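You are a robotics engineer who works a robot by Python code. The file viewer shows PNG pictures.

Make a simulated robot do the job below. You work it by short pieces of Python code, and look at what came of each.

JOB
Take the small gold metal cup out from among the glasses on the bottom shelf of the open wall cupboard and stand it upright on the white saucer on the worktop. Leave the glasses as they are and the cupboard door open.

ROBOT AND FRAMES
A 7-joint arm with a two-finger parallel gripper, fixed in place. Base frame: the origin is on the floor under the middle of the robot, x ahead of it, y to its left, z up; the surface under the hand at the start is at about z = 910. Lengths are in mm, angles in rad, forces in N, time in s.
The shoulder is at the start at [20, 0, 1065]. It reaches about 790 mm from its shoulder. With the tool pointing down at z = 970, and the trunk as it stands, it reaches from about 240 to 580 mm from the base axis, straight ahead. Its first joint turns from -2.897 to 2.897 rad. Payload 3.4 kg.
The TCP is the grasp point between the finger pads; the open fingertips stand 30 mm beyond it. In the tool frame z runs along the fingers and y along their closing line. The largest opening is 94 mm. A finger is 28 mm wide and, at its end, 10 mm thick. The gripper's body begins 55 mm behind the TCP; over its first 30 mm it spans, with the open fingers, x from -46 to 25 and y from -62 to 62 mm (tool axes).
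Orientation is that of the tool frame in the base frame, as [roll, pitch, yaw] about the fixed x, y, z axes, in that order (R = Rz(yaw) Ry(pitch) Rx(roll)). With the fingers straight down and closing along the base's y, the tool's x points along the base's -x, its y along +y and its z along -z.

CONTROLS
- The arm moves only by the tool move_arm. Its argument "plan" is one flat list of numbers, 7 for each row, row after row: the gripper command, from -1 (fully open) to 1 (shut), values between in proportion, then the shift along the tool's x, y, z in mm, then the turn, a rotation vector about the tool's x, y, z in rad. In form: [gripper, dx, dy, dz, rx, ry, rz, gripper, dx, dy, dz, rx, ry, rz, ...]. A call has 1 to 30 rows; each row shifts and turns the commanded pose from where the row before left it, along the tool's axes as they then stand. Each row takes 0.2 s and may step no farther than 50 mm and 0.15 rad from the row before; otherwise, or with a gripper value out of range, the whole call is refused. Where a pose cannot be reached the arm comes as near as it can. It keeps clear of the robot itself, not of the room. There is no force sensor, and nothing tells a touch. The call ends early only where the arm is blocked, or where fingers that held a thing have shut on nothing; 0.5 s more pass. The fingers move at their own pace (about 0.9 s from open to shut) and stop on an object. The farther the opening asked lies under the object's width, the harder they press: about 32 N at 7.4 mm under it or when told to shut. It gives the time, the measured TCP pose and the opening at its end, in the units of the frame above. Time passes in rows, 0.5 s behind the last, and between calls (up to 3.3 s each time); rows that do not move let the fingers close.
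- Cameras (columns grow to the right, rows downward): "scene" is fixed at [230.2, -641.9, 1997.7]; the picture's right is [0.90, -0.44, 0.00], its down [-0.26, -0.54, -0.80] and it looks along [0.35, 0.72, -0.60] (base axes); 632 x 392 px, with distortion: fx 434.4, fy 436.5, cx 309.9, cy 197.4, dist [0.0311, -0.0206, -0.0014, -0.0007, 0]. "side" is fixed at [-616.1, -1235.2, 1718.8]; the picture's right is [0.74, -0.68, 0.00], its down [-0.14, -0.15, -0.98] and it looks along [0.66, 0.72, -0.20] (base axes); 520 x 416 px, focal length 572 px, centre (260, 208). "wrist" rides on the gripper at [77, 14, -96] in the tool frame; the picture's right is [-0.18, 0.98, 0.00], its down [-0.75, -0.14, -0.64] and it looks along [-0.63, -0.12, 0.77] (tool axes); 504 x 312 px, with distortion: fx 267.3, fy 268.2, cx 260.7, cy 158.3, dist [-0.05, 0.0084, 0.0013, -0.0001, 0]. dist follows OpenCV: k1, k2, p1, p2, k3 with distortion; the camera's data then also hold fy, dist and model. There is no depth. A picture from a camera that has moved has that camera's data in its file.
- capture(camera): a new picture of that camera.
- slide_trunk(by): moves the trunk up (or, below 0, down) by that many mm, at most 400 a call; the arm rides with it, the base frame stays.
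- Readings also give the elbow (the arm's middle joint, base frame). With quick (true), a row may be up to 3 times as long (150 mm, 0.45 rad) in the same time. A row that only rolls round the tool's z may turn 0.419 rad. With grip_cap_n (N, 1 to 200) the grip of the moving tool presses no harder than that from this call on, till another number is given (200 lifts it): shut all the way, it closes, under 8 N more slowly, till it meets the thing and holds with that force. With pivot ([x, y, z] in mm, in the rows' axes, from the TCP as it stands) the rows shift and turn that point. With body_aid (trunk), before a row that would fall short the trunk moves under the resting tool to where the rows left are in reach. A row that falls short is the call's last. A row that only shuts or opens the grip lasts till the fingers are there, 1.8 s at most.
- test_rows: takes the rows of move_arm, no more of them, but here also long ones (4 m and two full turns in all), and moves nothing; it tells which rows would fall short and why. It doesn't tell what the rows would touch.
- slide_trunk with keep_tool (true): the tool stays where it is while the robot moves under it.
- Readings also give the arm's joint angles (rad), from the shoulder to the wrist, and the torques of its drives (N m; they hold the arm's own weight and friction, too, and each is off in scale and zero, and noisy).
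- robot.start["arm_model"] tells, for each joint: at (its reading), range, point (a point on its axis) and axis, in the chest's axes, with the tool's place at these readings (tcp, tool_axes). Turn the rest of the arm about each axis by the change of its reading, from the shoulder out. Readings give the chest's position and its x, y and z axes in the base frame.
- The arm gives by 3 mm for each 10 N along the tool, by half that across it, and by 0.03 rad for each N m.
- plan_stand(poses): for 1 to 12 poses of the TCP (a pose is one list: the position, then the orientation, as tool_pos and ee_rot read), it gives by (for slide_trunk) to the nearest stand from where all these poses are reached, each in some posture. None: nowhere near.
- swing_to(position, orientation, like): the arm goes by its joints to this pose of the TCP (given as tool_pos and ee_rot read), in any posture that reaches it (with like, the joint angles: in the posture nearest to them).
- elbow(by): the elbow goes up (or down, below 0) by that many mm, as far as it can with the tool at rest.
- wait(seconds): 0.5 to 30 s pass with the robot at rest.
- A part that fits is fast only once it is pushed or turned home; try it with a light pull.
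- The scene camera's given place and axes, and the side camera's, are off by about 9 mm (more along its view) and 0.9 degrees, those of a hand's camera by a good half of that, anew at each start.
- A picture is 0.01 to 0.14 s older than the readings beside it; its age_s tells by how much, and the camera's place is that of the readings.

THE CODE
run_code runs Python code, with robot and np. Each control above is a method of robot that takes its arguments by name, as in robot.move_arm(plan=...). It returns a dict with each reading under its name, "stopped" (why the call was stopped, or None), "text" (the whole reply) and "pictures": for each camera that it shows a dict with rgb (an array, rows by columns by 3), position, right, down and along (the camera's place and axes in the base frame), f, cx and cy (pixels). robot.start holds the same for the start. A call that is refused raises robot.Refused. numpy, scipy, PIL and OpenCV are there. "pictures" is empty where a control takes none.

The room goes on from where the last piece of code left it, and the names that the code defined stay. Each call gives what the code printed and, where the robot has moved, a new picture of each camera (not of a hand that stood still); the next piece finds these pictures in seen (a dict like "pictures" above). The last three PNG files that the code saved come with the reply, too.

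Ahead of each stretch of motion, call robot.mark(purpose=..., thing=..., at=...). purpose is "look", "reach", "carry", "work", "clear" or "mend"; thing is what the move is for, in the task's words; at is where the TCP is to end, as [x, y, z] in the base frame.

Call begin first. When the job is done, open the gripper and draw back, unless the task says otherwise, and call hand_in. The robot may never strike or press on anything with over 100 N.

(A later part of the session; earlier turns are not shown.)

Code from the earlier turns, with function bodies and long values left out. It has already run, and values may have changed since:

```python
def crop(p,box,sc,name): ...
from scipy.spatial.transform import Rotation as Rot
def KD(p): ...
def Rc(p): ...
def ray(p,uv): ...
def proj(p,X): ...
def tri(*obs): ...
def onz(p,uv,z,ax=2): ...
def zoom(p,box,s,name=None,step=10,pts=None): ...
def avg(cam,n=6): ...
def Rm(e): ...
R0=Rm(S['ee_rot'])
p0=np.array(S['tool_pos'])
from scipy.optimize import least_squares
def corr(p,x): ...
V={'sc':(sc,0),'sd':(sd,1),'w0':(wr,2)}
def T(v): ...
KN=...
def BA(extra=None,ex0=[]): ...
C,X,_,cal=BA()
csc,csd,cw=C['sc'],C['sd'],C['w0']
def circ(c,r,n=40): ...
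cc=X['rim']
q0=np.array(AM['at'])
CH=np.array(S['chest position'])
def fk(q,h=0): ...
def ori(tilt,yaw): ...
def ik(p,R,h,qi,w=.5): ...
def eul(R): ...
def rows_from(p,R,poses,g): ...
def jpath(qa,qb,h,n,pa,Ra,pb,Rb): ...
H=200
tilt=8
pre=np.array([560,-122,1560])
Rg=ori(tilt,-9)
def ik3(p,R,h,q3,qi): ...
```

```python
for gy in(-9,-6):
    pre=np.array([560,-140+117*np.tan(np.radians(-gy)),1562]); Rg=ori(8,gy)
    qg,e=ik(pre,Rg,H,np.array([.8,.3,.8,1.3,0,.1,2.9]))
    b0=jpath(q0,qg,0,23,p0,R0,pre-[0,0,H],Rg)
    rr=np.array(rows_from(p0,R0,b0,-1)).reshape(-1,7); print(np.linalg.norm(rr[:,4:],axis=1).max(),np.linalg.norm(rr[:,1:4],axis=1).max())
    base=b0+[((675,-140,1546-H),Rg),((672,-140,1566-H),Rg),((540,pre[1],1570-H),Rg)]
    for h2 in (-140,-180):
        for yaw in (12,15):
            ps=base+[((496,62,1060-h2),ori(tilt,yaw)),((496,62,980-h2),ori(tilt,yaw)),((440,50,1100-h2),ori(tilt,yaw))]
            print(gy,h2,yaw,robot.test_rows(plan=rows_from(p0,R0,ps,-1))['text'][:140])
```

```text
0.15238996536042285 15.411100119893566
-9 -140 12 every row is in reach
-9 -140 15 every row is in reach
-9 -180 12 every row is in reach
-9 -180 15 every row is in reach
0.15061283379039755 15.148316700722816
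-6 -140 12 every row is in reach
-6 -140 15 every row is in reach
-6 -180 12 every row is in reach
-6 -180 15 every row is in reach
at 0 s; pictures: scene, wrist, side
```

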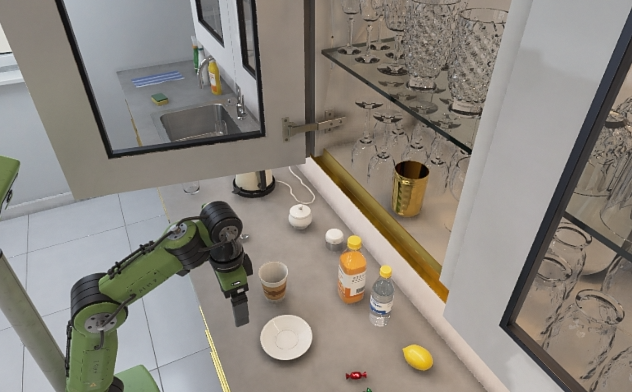

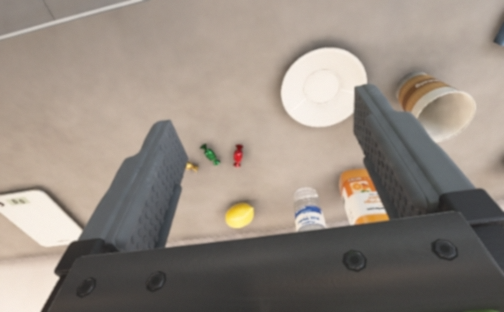

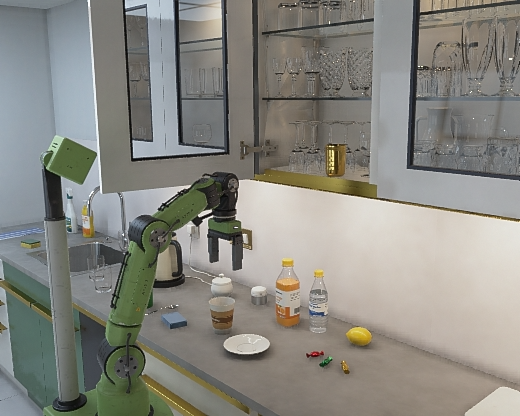

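```python
print(tri((csc,(20,163)),(csd,(96.5,153.5))))
print([onz(csc,(20,163),z) for z in(1500,1550,1600)], [onz(csd,(96.5,153.5),y,1) for y in(0,100,200,300)])
zoom(csd,(20,110,200,416),4,'a.png',step=20)
zoom(csc,(0,130,200,392),4,'b.png',step=20)
```

```text
(array([  64. ,  157.1, 1574. ]), [10.0, 10.0])
[array([  25.4,  318.3, 1500. ]), array([  46. ,  222.3, 1550. ]), array([  66.6,  126.2, 1600. ])] [array([  -7.1,    0. , 1582.9]), array([  42.2,  100. , 1571.8]), array([  91.5,  200. , 1560.7]), array([ 140.7,  300. , 1549.5])]
at 0 s; pictures: a.png, b.png
```

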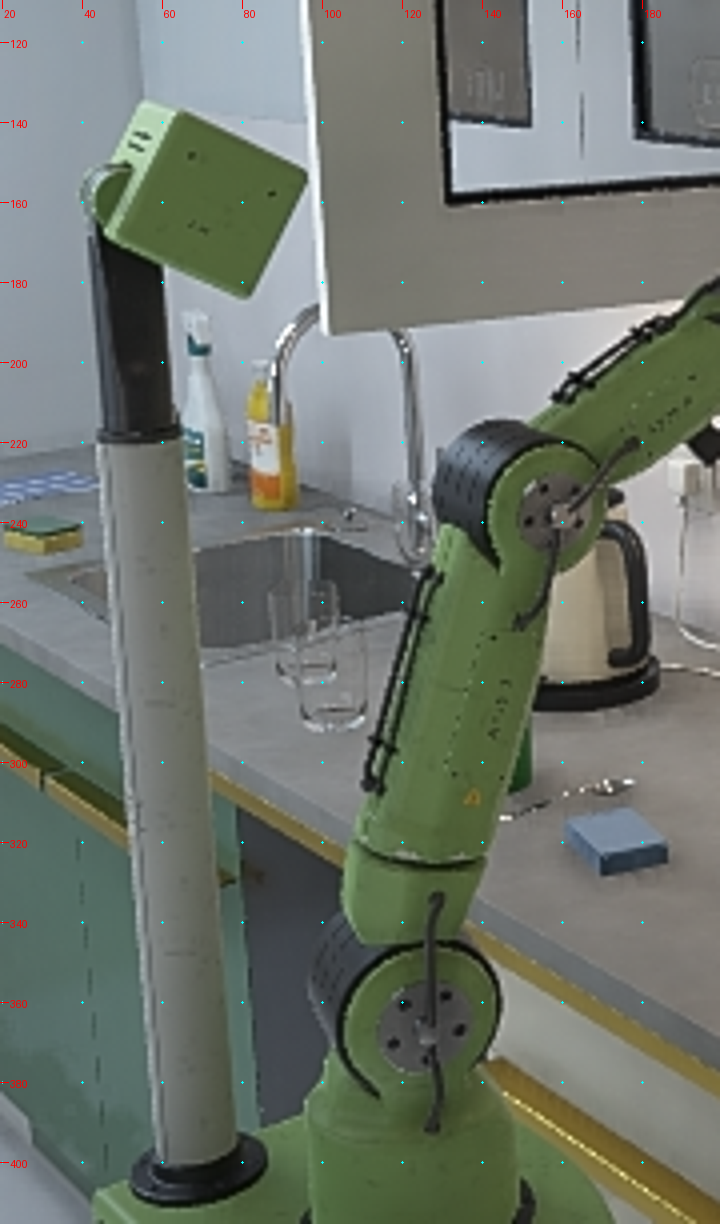

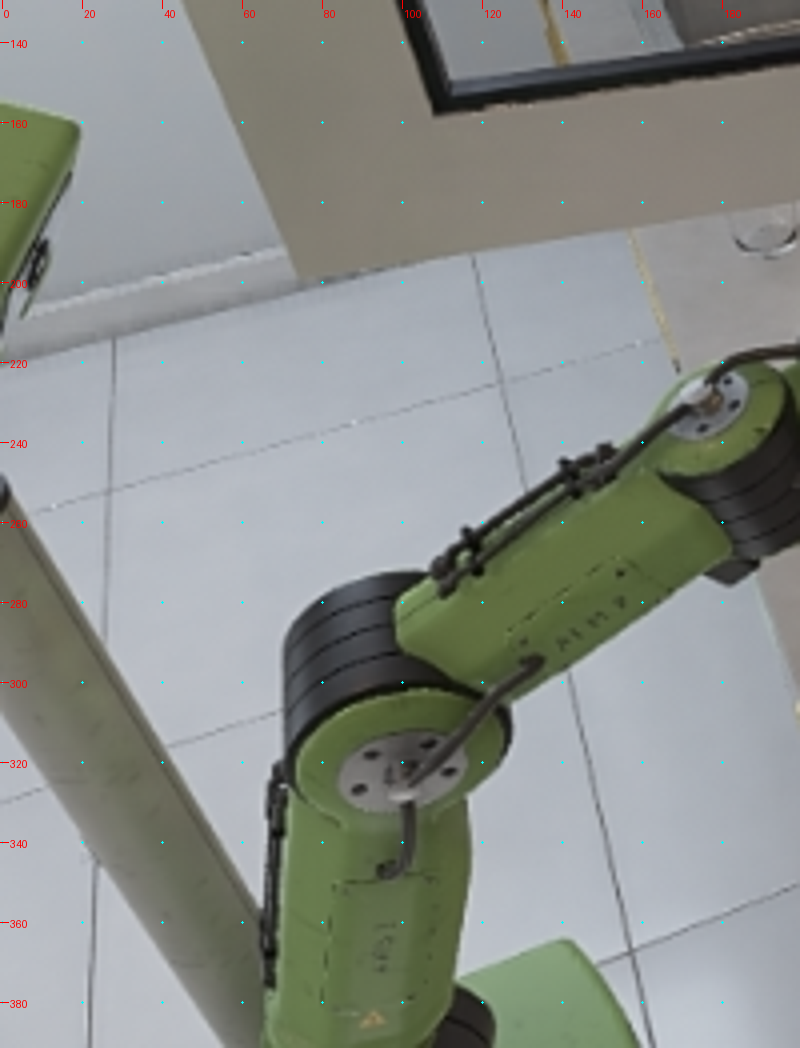

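```python
gy=-9; Rg=ori(8,gy); G=np.array([673,-139.4,1546.]); pre=G-Rg[:,2]*110
print(pre)
robot.mark(purpose='reach',thing='small gold metal cup',at=G.tolist())
r=robot.slide_trunk(by=200); print(r['text'])
def cur(r): return np.array(r['tool_pos']),Rm(r['ee_rot'])
p,R=cur(r); h=r['chest position'][2]-CH[2]
qg,e=ik(pre,Rg,h,np.array([.8,.3,.8,1.3,0,.1,2.9]))
ps=jpath(np.array(r['joint angles']),qg,h,24,p,R,pre,Rg)
plan=rows_from(p,R,ps,[-1]*12+[-.7]*12)
t=robot.test_rows(plan=plan)['text']; print(t)
if t.startswith('every') and not r['stopped']:
    r=robot.move_arm(plan=plan); print(r['text'])
```

```text
[ 565.41161519 -122.35967389 1561.30904111]
clock: 3.0
tool_pos: [349.0, -21.0, 1470.4]
ee_rot: [-3.139, -0.001, 3.141]
width: 94.0
joint angles: [0.272, 0.185, 0.23, 1.122, -0.161, 1.843, 0.11]
joint torques: [-0.18, -12.06, 0.8, -5.31, 0.04, 0.06, -0.02]
elbow: [109.3, -17.0, 1573.1]
trunk travel left (down, up): [-384.0, 1.0]
chest position: [1.1, 0.4, 1264.1]
chest axes: [[1.0, 0.0, -0.0011], [0.0, 1.0, -0.0006], [0.0011, 0.0006, 1.0]]
every row is in reach
clock: 8.2
tool_pos: [567.6, -120.9, 1562.6]
ee_rot: [-3.113, -1.434, -0.183]
width: 79.6
joint angles: [1.108, 0.555, 1.632, 1.379, 0.653, -0.035, 2.574]
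joint torques: [0.12, -13.22, 4.8, -4.97, -0.99, -1.42, -0.04]
elbow: [123.7, -132.6, 1541.3]
joints allow a turn about the tool's z of: [1.047, -6.109]
trunk travel left (down, up): [-384.0, 1.0]
chest position: [1.3, -0.1, 1263.9]
chest axes: [[1.0, 0.0, -0.0013], [0.0, 1.0, -0.0002], [0.0013, 0.0002, 1.0]]
at 8 s; pictures: scene, wrist, side
```

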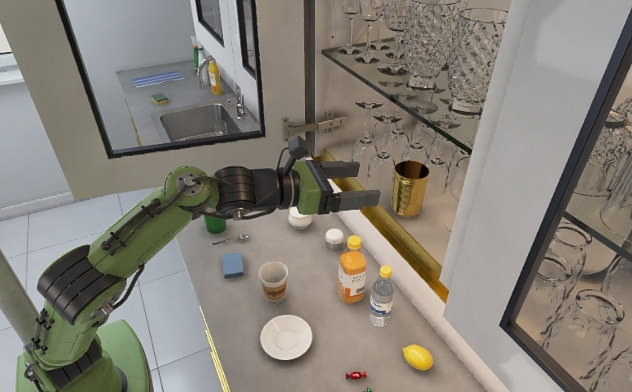

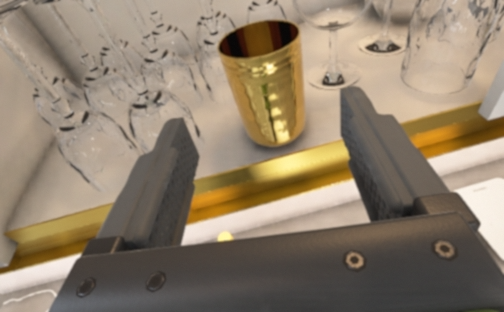

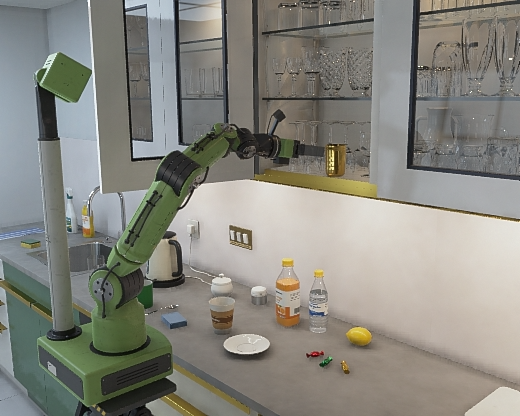

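```python
r1=r; p1,R1=cur(r1)
w1=avg('wrist'); sc1=avg('scene'); sd1=avg('side')
cw1=corr(w1,cal[12:]); csc1=corr(sc1,cal[:6]); csd1=corr(sd1,cal[6:12])
tips=np.array([[x,y,30] for x in(-14,14) for y in(-49.8,-39.8,39.8,49.8)])@R1.T+p1
pts=np.r_[circ(cc,30.3),circ([cc[0],cc[1],1477],23),circ([685,-41,1477],27),circ([766,-107,1477],27),tips]
zoom(cw1,(90,0,420,200),4.4,'a.png',pts=proj(cw1,pts),step=20)
zoom(csc1,(270,125,470,245),7,'b.png',pts=proj(csc1,tips))
zoom(csd1,(235,100,385,195),9,'c.png',pts=proj(csd1,tips))
```

```text
at 8 s; pictures: a.png, b.png, c.png
```

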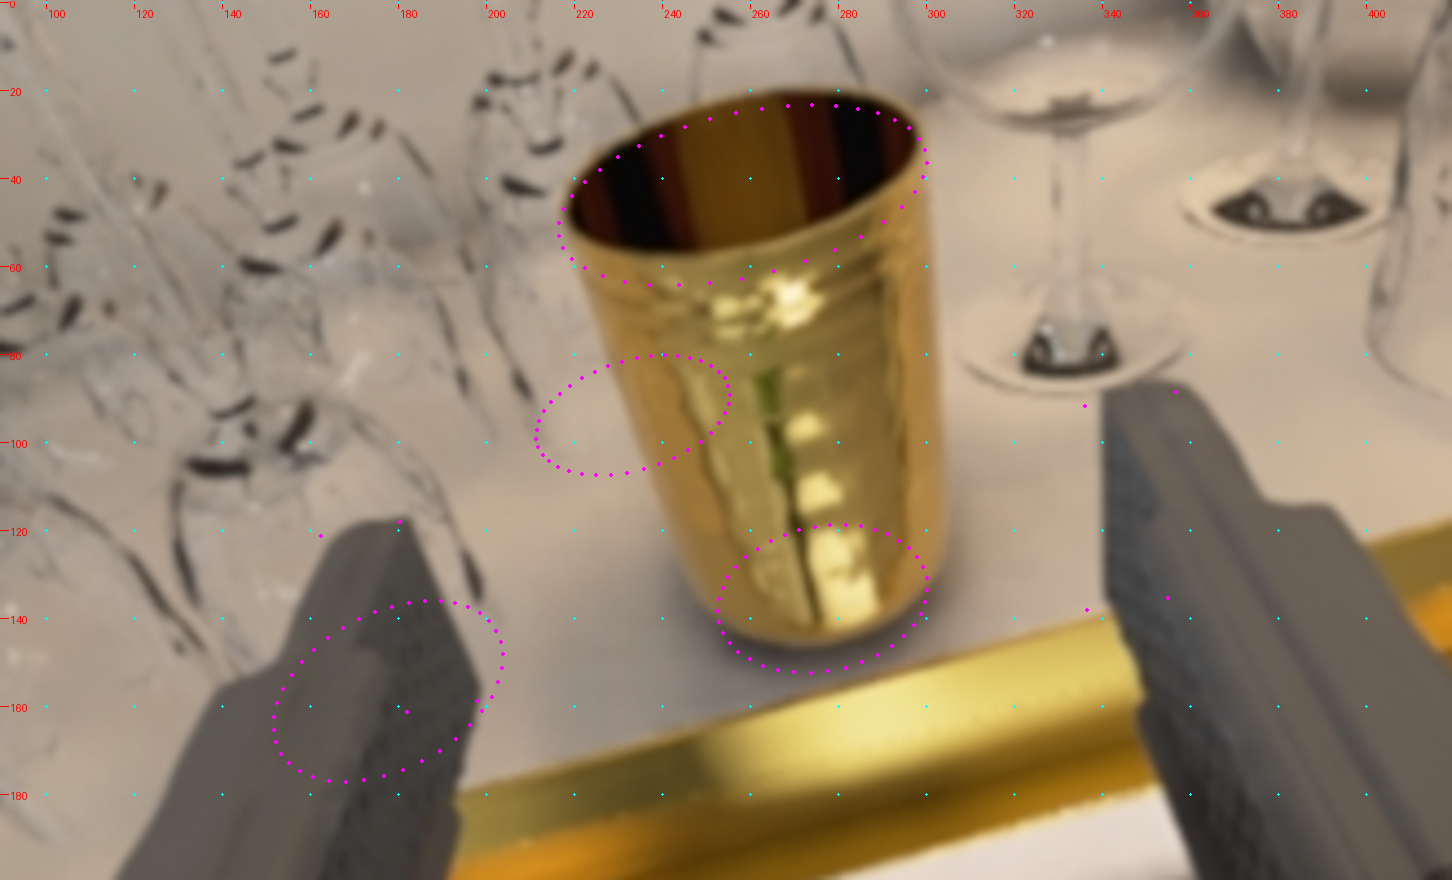

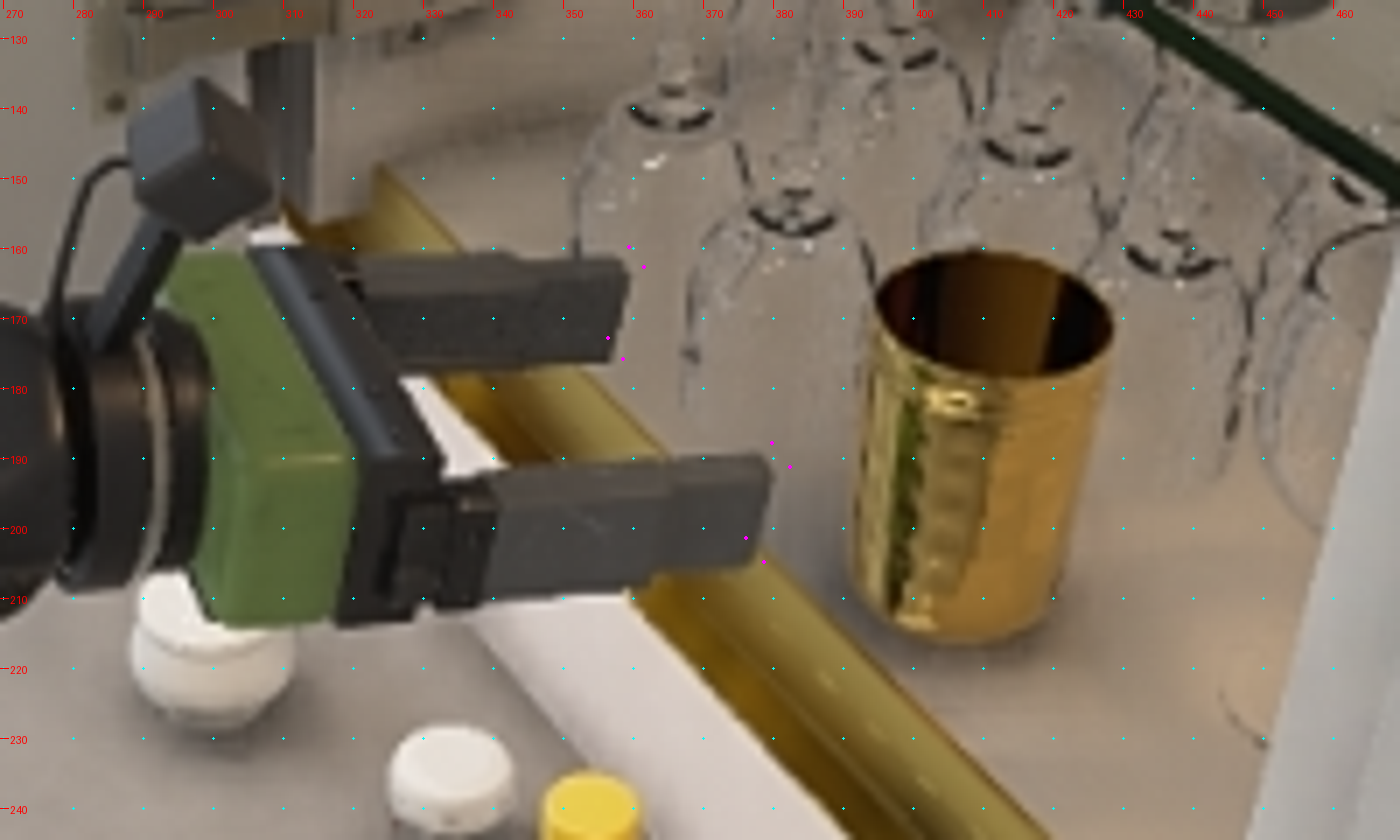

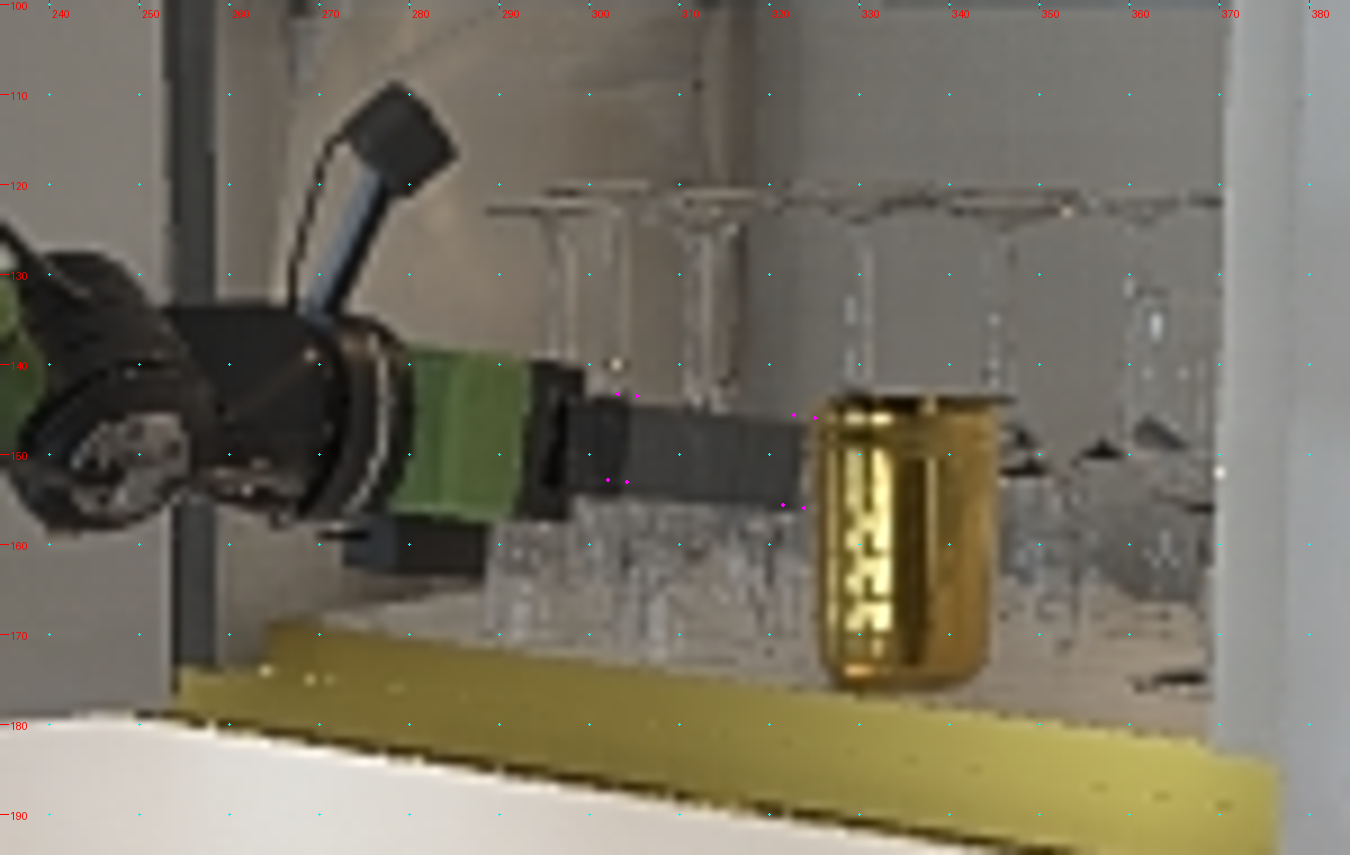

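```python
V['w1']=(w1,2)
def T1(v): return R1@np.array(v,float)+p1
KN+=[('sc',T1((14,-39.8,30)),(359.6,163),1),('sc',T1((-14,-39.8,30)),(356.7,176.2),1),('sc',T1((14,39.8,30)),(378.3,189.2),1),('sc',T1((-14,49,30)),(377.3,205),1),
('sd',T1((14,49,30)),(324.3,146.4),.7),('sd',T1((-14,49,30)),(323.3,156.2),.7),
('w1',T1((14,-39.8,30)),(182.5,117),2),('w1',T1((-14,-39.8,30)),(198.7,156.5),2),('w1',T1((14,39.8,30)),(340,88.5),2),('w1',T1((-14,39.8,30)),(340.5,135),2)]
rimw=[(217,47),(222,54.5),(240,58.3),(260,55.5),(280,48),(295,38.5),(299.3,30.5),(293,23),(275,19),(255,22),(235,30),(222,38.5)]
def onzf(p,uv,z): o,d=ray(p,uv); return o+d*(z-o[2])/d[2]
def extra(C,X,e):
    c=X['rim']; r=[(np.linalg.norm(onzf(C['w1'],uv,c[2])-c)-e[0])/.7 for uv in rimw]
    r+=[(np.linalg.norm(onzf(C['sc'],uv,c[2])-c)-e[0])/.7 for uv in[(394.3,168),(429,171.5)]]
    s=X['shelfL']; r+=[(onzf(C['w1'],uv,s[2])[0]-s[0])/2 for uv in[(195,179),(270,158.3),(340,139),(418,117.5)]]
    return r
C,X,e,cal=BA(extra,[30.])
for n in('rim','shelfL','well','postR','gshelf','paper'): print(n,X[n].round(1))
print(e)
cw1=C['w1']; csc=C['sc']; csd=C['sd']; zs=X['shelfL'][2]; cc=X['rim']
print('right foot',[onz(cw1,uv,zs+2) for uv in[(333,75.5),(308,80),(359,73),(333,89)]])
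wg=onz(cw1,(333.3,75.5),zs+2)
o,d=ray(csc,(448.7,180)); n=np.cross(d,[0,0,1]); n/=np.linalg.norm(n); print('bowl radius',abs((wg-o)@n), 'at z',(o+d*((wg-o)[:2]@d[:2])/(d[:2]@d[:2]))[2])
print('left glass',tri((csc,(387.5,116)),(csd,(312.5,123.5))),'back',tri((csc,(446,122)),(csd,(346,123.3))))
pts=np.r_[circ(cc,e[0]),circ([cc[0],cc[1],zs],20),circ([cc[0],cc[1],zs+10],27),circ(wg,33),circ(wg+[0,0,95],42)]
zoom(cw1,(170,0,420,170),5.5,'a.png',pts=proj(cw1,pts),step=20)
zoom(csc,(360,130,480,250),8,'b.png',pts=proj(csc,pts))
```

```text
cost 22.813546484422638 169
[[ 2.0767 -4.4953 -4.5631  0.0064 -0.0028 -0.0055]
 [-1.8075 -1.5153 -7.2153 -0.0041  0.0033 -0.0063]
 [-1.2678 -3.188   4.0637 -0.0021  0.0007 -0.0085]]
rim [ 680.2 -140.3 1570.1]
shelfL [ 649.3  135.8 1475.8]
well [497.2  62.2 917.6]
postR [ 621.5 -309.8 1479.9]
gshelf [ 636.   131.  1702.5]
paper [ 530.7  228.3 1020.2]
[29.5181283]
right foot [array([ 745.2, -221.7, 1477.8]), array([ 749.5, -193.6, 1477.8]), array([ 736.9, -248.8, 1477.8]), array([ 720.8, -212.3, 1477.8])]
bowl radius 38.228386489765555 at z 1568.2471911800203
left glass (array([ 689.4,  -39.6, 1626.9]), [0.1, 0.1]) back (array([ 772.1, -105.1, 1626.1]), [1.5, 1.5])
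at 8 s; pictures: a.png, b.png
```

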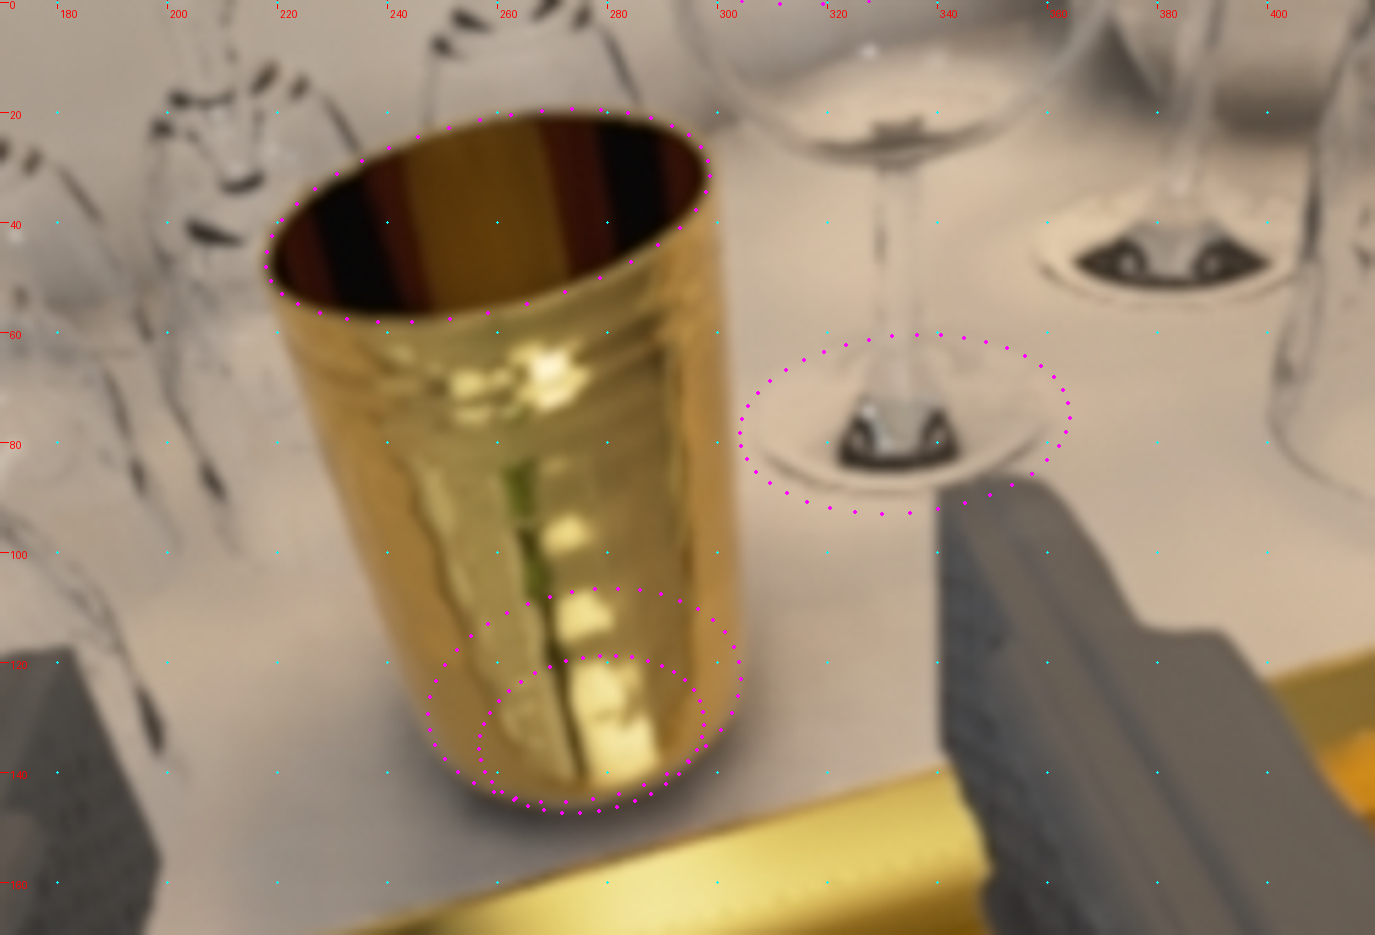

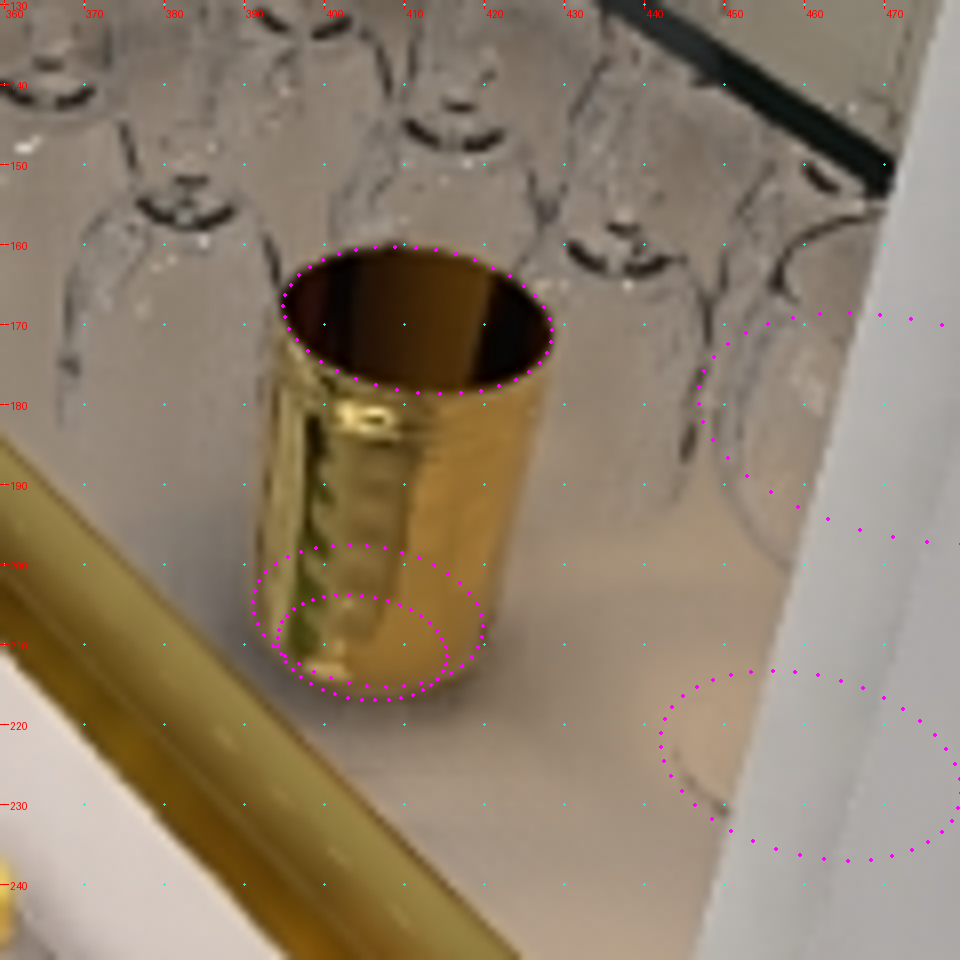

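```python
from scipy.spatial.transform import Slerp
def ease(n): s=np.linspace(0,1,n+1)[1:]; return s*s*(3-2*s)
def line(p,R,pb,Rb,n):
    sl=Slerp([0,1],Rot.from_matrix([R,Rb])); return [(p+(np.array(pb)-p)*s,sl(s).as_matrix()) for s in ease(n)]
G=np.array([672.5,-139.3,1547.])
robot.mark(purpose='reach',thing='small gold metal cup',at=G.tolist())
ps=line(p1,R1,G,Rg,8)
t=robot.test_rows(plan=rows_from(p1,R1,ps+[(G+[-2,0,18],Rg),((540,-118,1570),Rg)],-.7))['text']; print(t)
if t.startswith('every'):
    r=robot.move_arm(plan=rows_from(p1,R1,ps,-.7)); print(r['text'])
```

```text
every row is in reach
clock: 11.0
tool_pos: [669.4, -140.4, 1547.7]
ee_rot: [3.095, -1.426, -0.115]
width: 79.6
joint angles: [0.545, 0.771, 1.23, 0.689, 0.639, 0.122, 2.246]
joint torques: [-0.2, -22.35, 3.18, -4.16, -1.23, -0.87, -0.02]
elbow: [236.4, -93.2, 1488.8]
joints allow a turn about the tool's z of: [1.745, -6.283]
trunk travel left (down, up): [-384.0, 1.0]
chest position: [2.7, 0.8, 1263.8]
chest axes: [[1.0, 0.0, -0.0017], [0.0, 1.0, -0.0002], [0.0017, 0.0002, 1.0]]
at 11 s; pictures: scene, wrist, side
```

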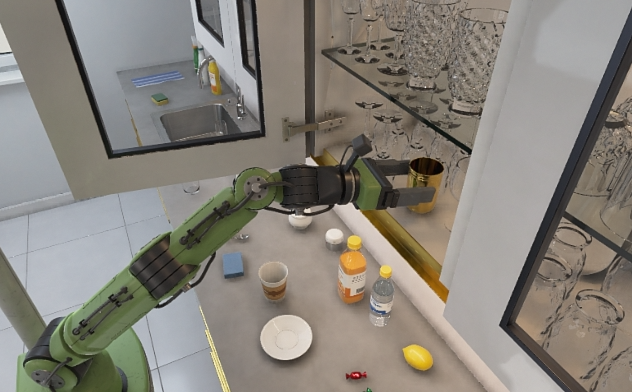

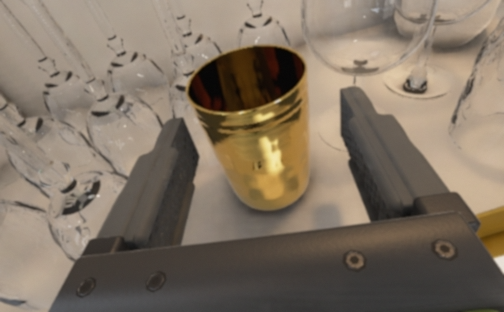

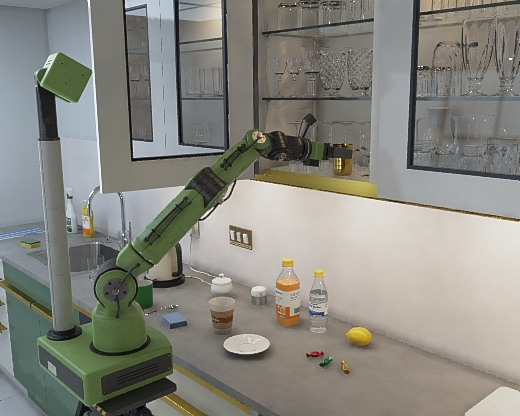

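```python
r2=r; p2,R2=cur(r2)
w2=avg('wrist'); sc2=avg('scene'); sd2=avg('side')
cw2=corr(w2,cal[12:]); csc2=corr(sc2,cal[:6]); csd2=corr(sd2,cal[6:12])
tips=np.array([[x,y,30] for x in(-14,14) for y in(-49.8,-39.8,39.8,49.8)])@R2.T+p2
pts=np.r_[circ(cc,29.5),circ(wg,29),tips]
zoom(cw2,(0,0,504,312),3,'a.png',pts=proj(cw2,pts),step=20)
zoom(csc2,(335,85,480,235),8,'b.png',pts=proj(csc2,pts))
zoom(csd2,(280,100,385,195),11,'c.png',pts=proj(csd2,pts))
```

```text
at 11 s; pictures: a.png, b.png, c.png
```

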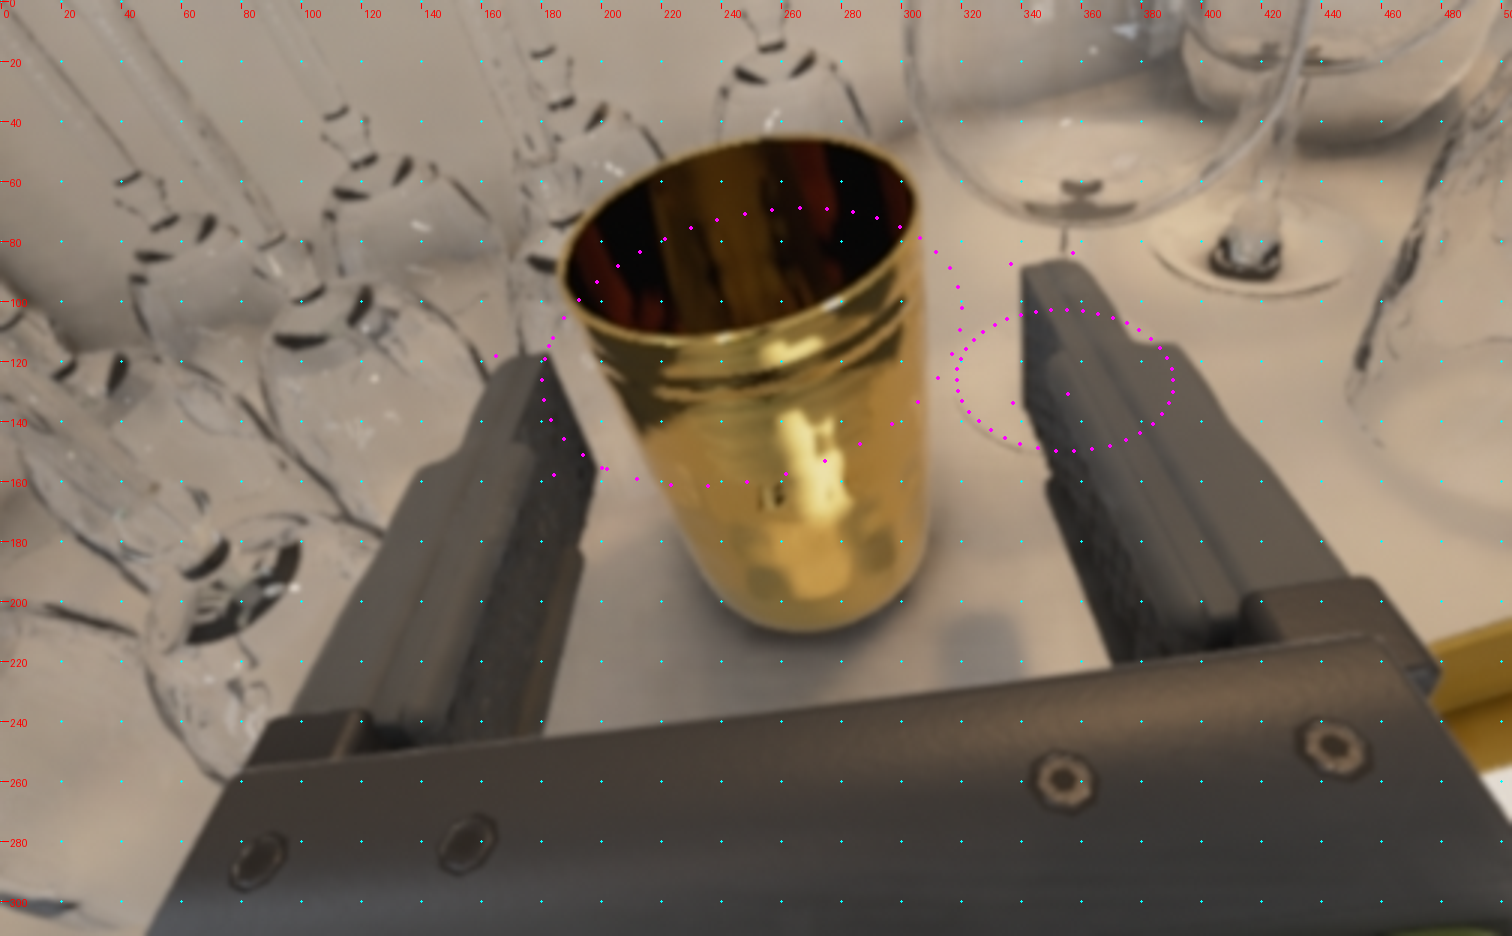

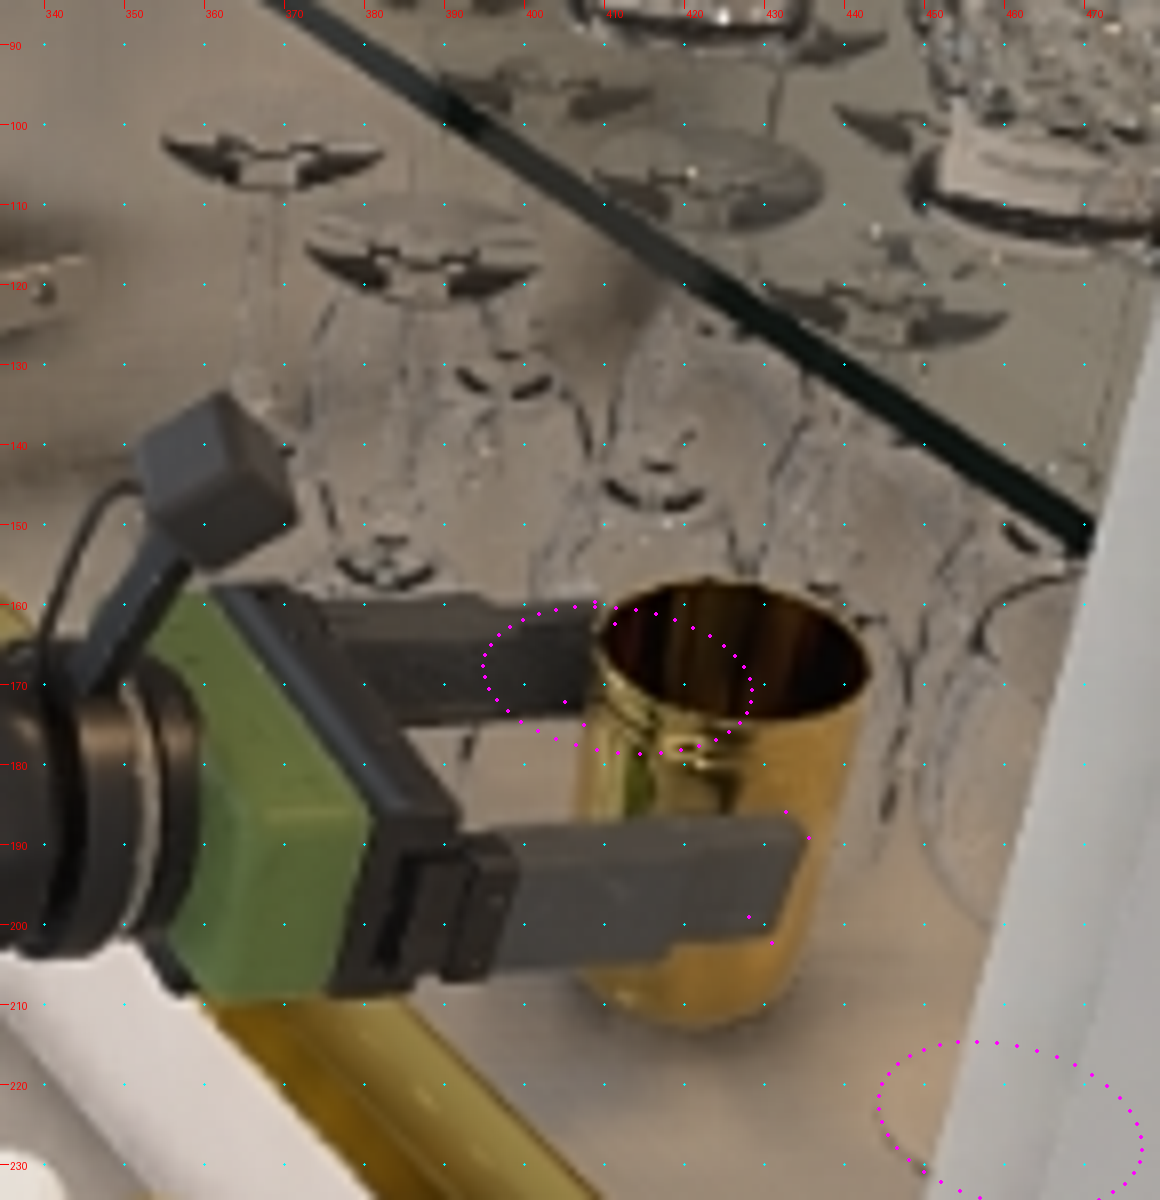

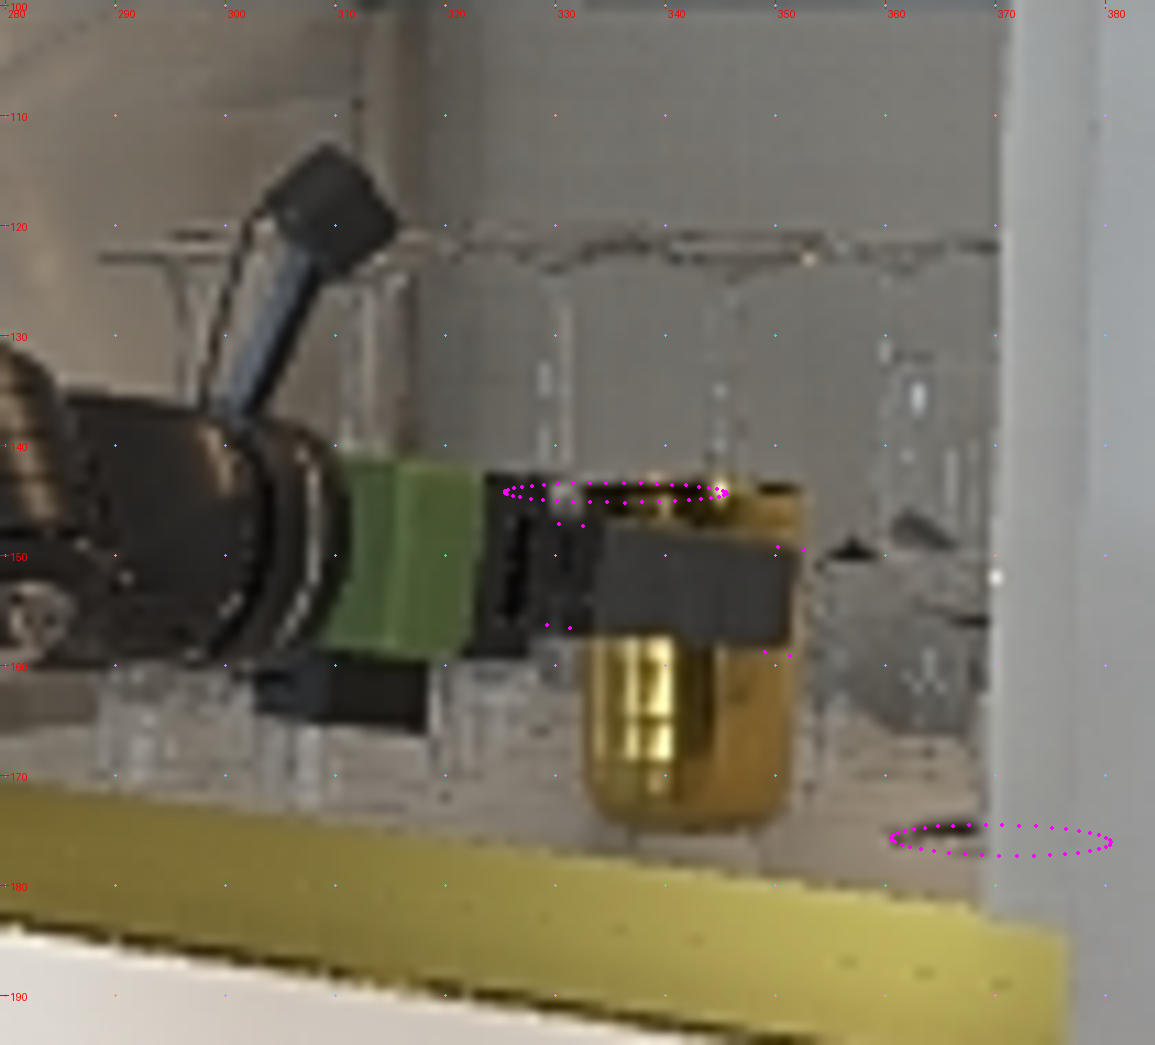

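```python
def fitcirc(cam,uvs,z):
    Q=np.array([onzf(cam,uv,z) for uv in uvs])[:,:2]
    s=least_squares(lambda x:np.linalg.norm(Q-x[:2],axis=1)-x[2],[*Q.mean(0),30]); return s.x.round(1),np.abs(s.fun).max().round(2)
rim2=[(186,90),(192,104),(210,112.5),(235,114),(262,109),(286,97),(302,81),(306,66),(298,52),(270,44),(240,47),(212,59),(194,74)]
print(fitcirc(cw2,rim2,cc[2]), tri((csc2,(426,165.6)),(csd2,(342.7,144.2))), onz(csc2,(426,165.6),cc[2]))
c2=np.r_[fitcirc(cw2,rim2,cc[2])[0][:2],1545]
print('in tool',R2.T@(c2-p2))
# wine glass bowl profile from its outline
for uv in [(302,10),(303,30),(310,48),(322,62),(340,72),(435,10),(428,35),(412,55),(390,69)]:
    o,d=ray(cw2,uv); n=np.cross(d,[0,0,1]); n/=np.linalg.norm(n); print(uv,round(abs((wg-o)@n),1),round((o+d*((wg-o)[:2]@d[:2])/(d[:2]@d[:2]))[2],1))
def clear(p,R,w):
    F=np.array([[x,s*(w/2+y),z] for x in(-14,14) for s in(-1,1) for z in np.linspace(-55,30,35) for y in(0,5,10 if z>3 else 15)])@R.T+p
    return [round(np.linalg.norm(F[:,:2]-g[:2],axis=1).min()-g[2],1) for g in np.array([[745,-222,39],[689,-40,28],[772,-105,28]])]
for yaw in(-9,-5,0):
  for back in(12,16):
    Rn=ori(8,yaw); pn=c2-Rn[:,2]*back
    print(yaw,back,pn.round(1),[clear(pn,Rn,w) for w in(80,72,58)])
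```

```text
(array([ 706.7, -143.2,   29.8]), np.float64(0.65)) (array([ 712.7, -140.5, 1568.3]), [0.4, 0.4]) [ 710.5 -142.2 1570.1]
in tool [ 2.7211146  -3.23761501 37.26302973]
(302, 10) 36.1 1574.4
(303, 30) 36.4 1562.2
(310, 48) 32.6 1549.2
(322, 62) 24.9 1537.3
(340, 72) 12.5 1527.8
(435, 10) 37.6 1570.4
(428, 35) 37.4 1556.6
(412, 55) 31.5 1543.0
(390, 69) 20.3 1531.2
-9 12 [ 695.  -141.3 1546.7] [[np.float64(-1.6), np.float64(16.2), np.float64(10.8)], [np.float64(0.9), np.float64(20.2), np.float64(10.8)], [np.float64(5.7), np.float64(27.2), np.float64(11.8)]]
-9 16 [ 691.1 -140.7 1547.2] [[np.float64(1.7), np.float64(16.2), np.float64(14.8)], [np.float64(4.0), np.float64(20.2), np.float64(14.8)], [np.float64(8.5), np.float64(27.2), np.float64(15.6)]]
-5 12 [ 694.9 -142.2 1546.7] [[np.float64(-3.4), np.float64(18.3), np.float64(14.0)], [np.float64(-0.4), np.float64(22.3), np.float64(14.0)], [np.float64(5.1), np.float64(29.3), np.float64(14.2)]]
-5 16 [ 690.9 -141.8 1547.2] [[np.float64(-0.4), np.float64(18.3), np.float64(17.9)], [np.float64(2.3), np.float64(22.3), np.float64(18.0)], [np.float64(7.5), np.float64(29.3), np.float64(18.2)]]
0 12 [ 694.8 -143.2 1546.7] [[np.float64(-4.8), np.float64(20.2), np.float64(17.6)], [np.float64(-1.3), np.float64(24.2), np.float64(17.6)], [np.float64(4.9), np.float64(31.2), np.float64(17.5)]]
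0 16 [ 690.9 -143.2 1547.2] [[np.float64(-2.5), np.float64(20.2), np.float64(21.5)], [np.float64(0.8), np.float64(24.2), np.float64(21.5)], [np.float64(6.7), np.float64(31.2), np.float64(21.5)]]
at 11 s; pictures: none, as the robot has not moved
```

```python
G2=p2+R2@np.array([0,-4,21.5]); G2[2]=1539.5
print(G2,clear(G2,R2,72))
robot.mark(purpose='reach',thing='small gold metal cup',at=G2.tolist())
g72=1-2*72/94
r=robot.move_arm(plan=rows_from(p2,R2,line(p2,R2,G2,R2,6),g72)); print(r['text'])
```

```text
[ 691.03826676 -139.88523997 1539.5       ] [np.float64(4.7), np.float64(19.2), np.float64(14.6)]
clock: 12.5
tool_pos: [691.3, -139.6, 1539.7]
ee_rot: [-3.135, -1.427, -0.167]
width: 71.8
joint angles: [0.361, 0.85, 1.056, 0.4, 0.607, 0.253, 2.199]
joint torques: [0.12, -24.28, 2.24, -3.6, -1.33, -1.03, 0.01]
elbow: [264.2, -63.6, 1462.9]
joints allow a turn about the tool's z of: [0.873, -6.283]
trunk travel left (down, up): [-384.0, 1.0]
chest position: [3.2, 1.2, 1263.8]
chest axes: [[1.0, 0.0, -0.0021], [0.0, 1.0, -0.0005], [0.0021, 0.0005, 1.0]]
at 12 s; pictures: scene, wrist, side
```

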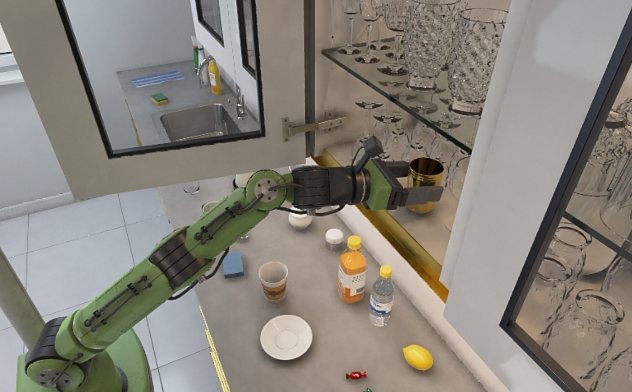

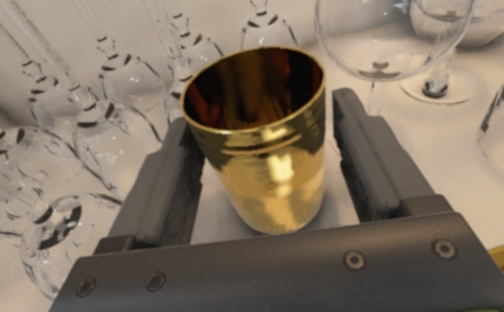

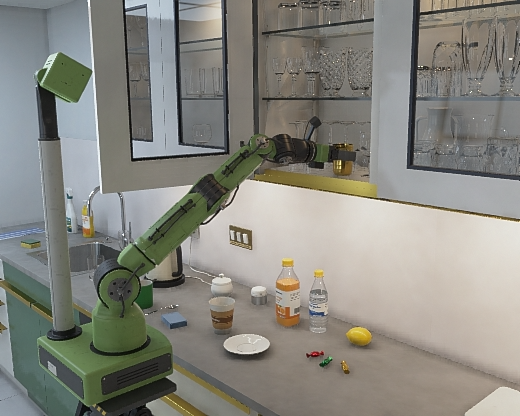

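```python
r3=r; p3,R3=cur(r3)
w3=avg('wrist'); sc3=avg('scene'); sd3=avg('side')
cw3=corr(w3,cal[12:]); csc3=corr(sc3,cal[:6]); csd3=corr(sd3,cal[6:12])
tips=np.array([[x,y,30] for x in(-14,14) for y in(-46,-36,36,46)])@R3.T+p3
pts=np.r_[circ([707.5,-143,cc[2]],29.7),circ(wg,29),tips]
zoom(cw3,(130,0,450,260),4,'a.png',pts=proj(cw3,pts),step=20)
zoom(csc3,(355,125,480,235),8,'b.png',pts=proj(csc3,pts))
print(R3.T@(np.array([708,-143,1537])-p3))
```

```text
[-0.23130691  0.69041403 17.23977452]
at 12 s; pictures: a.png, b.png
```

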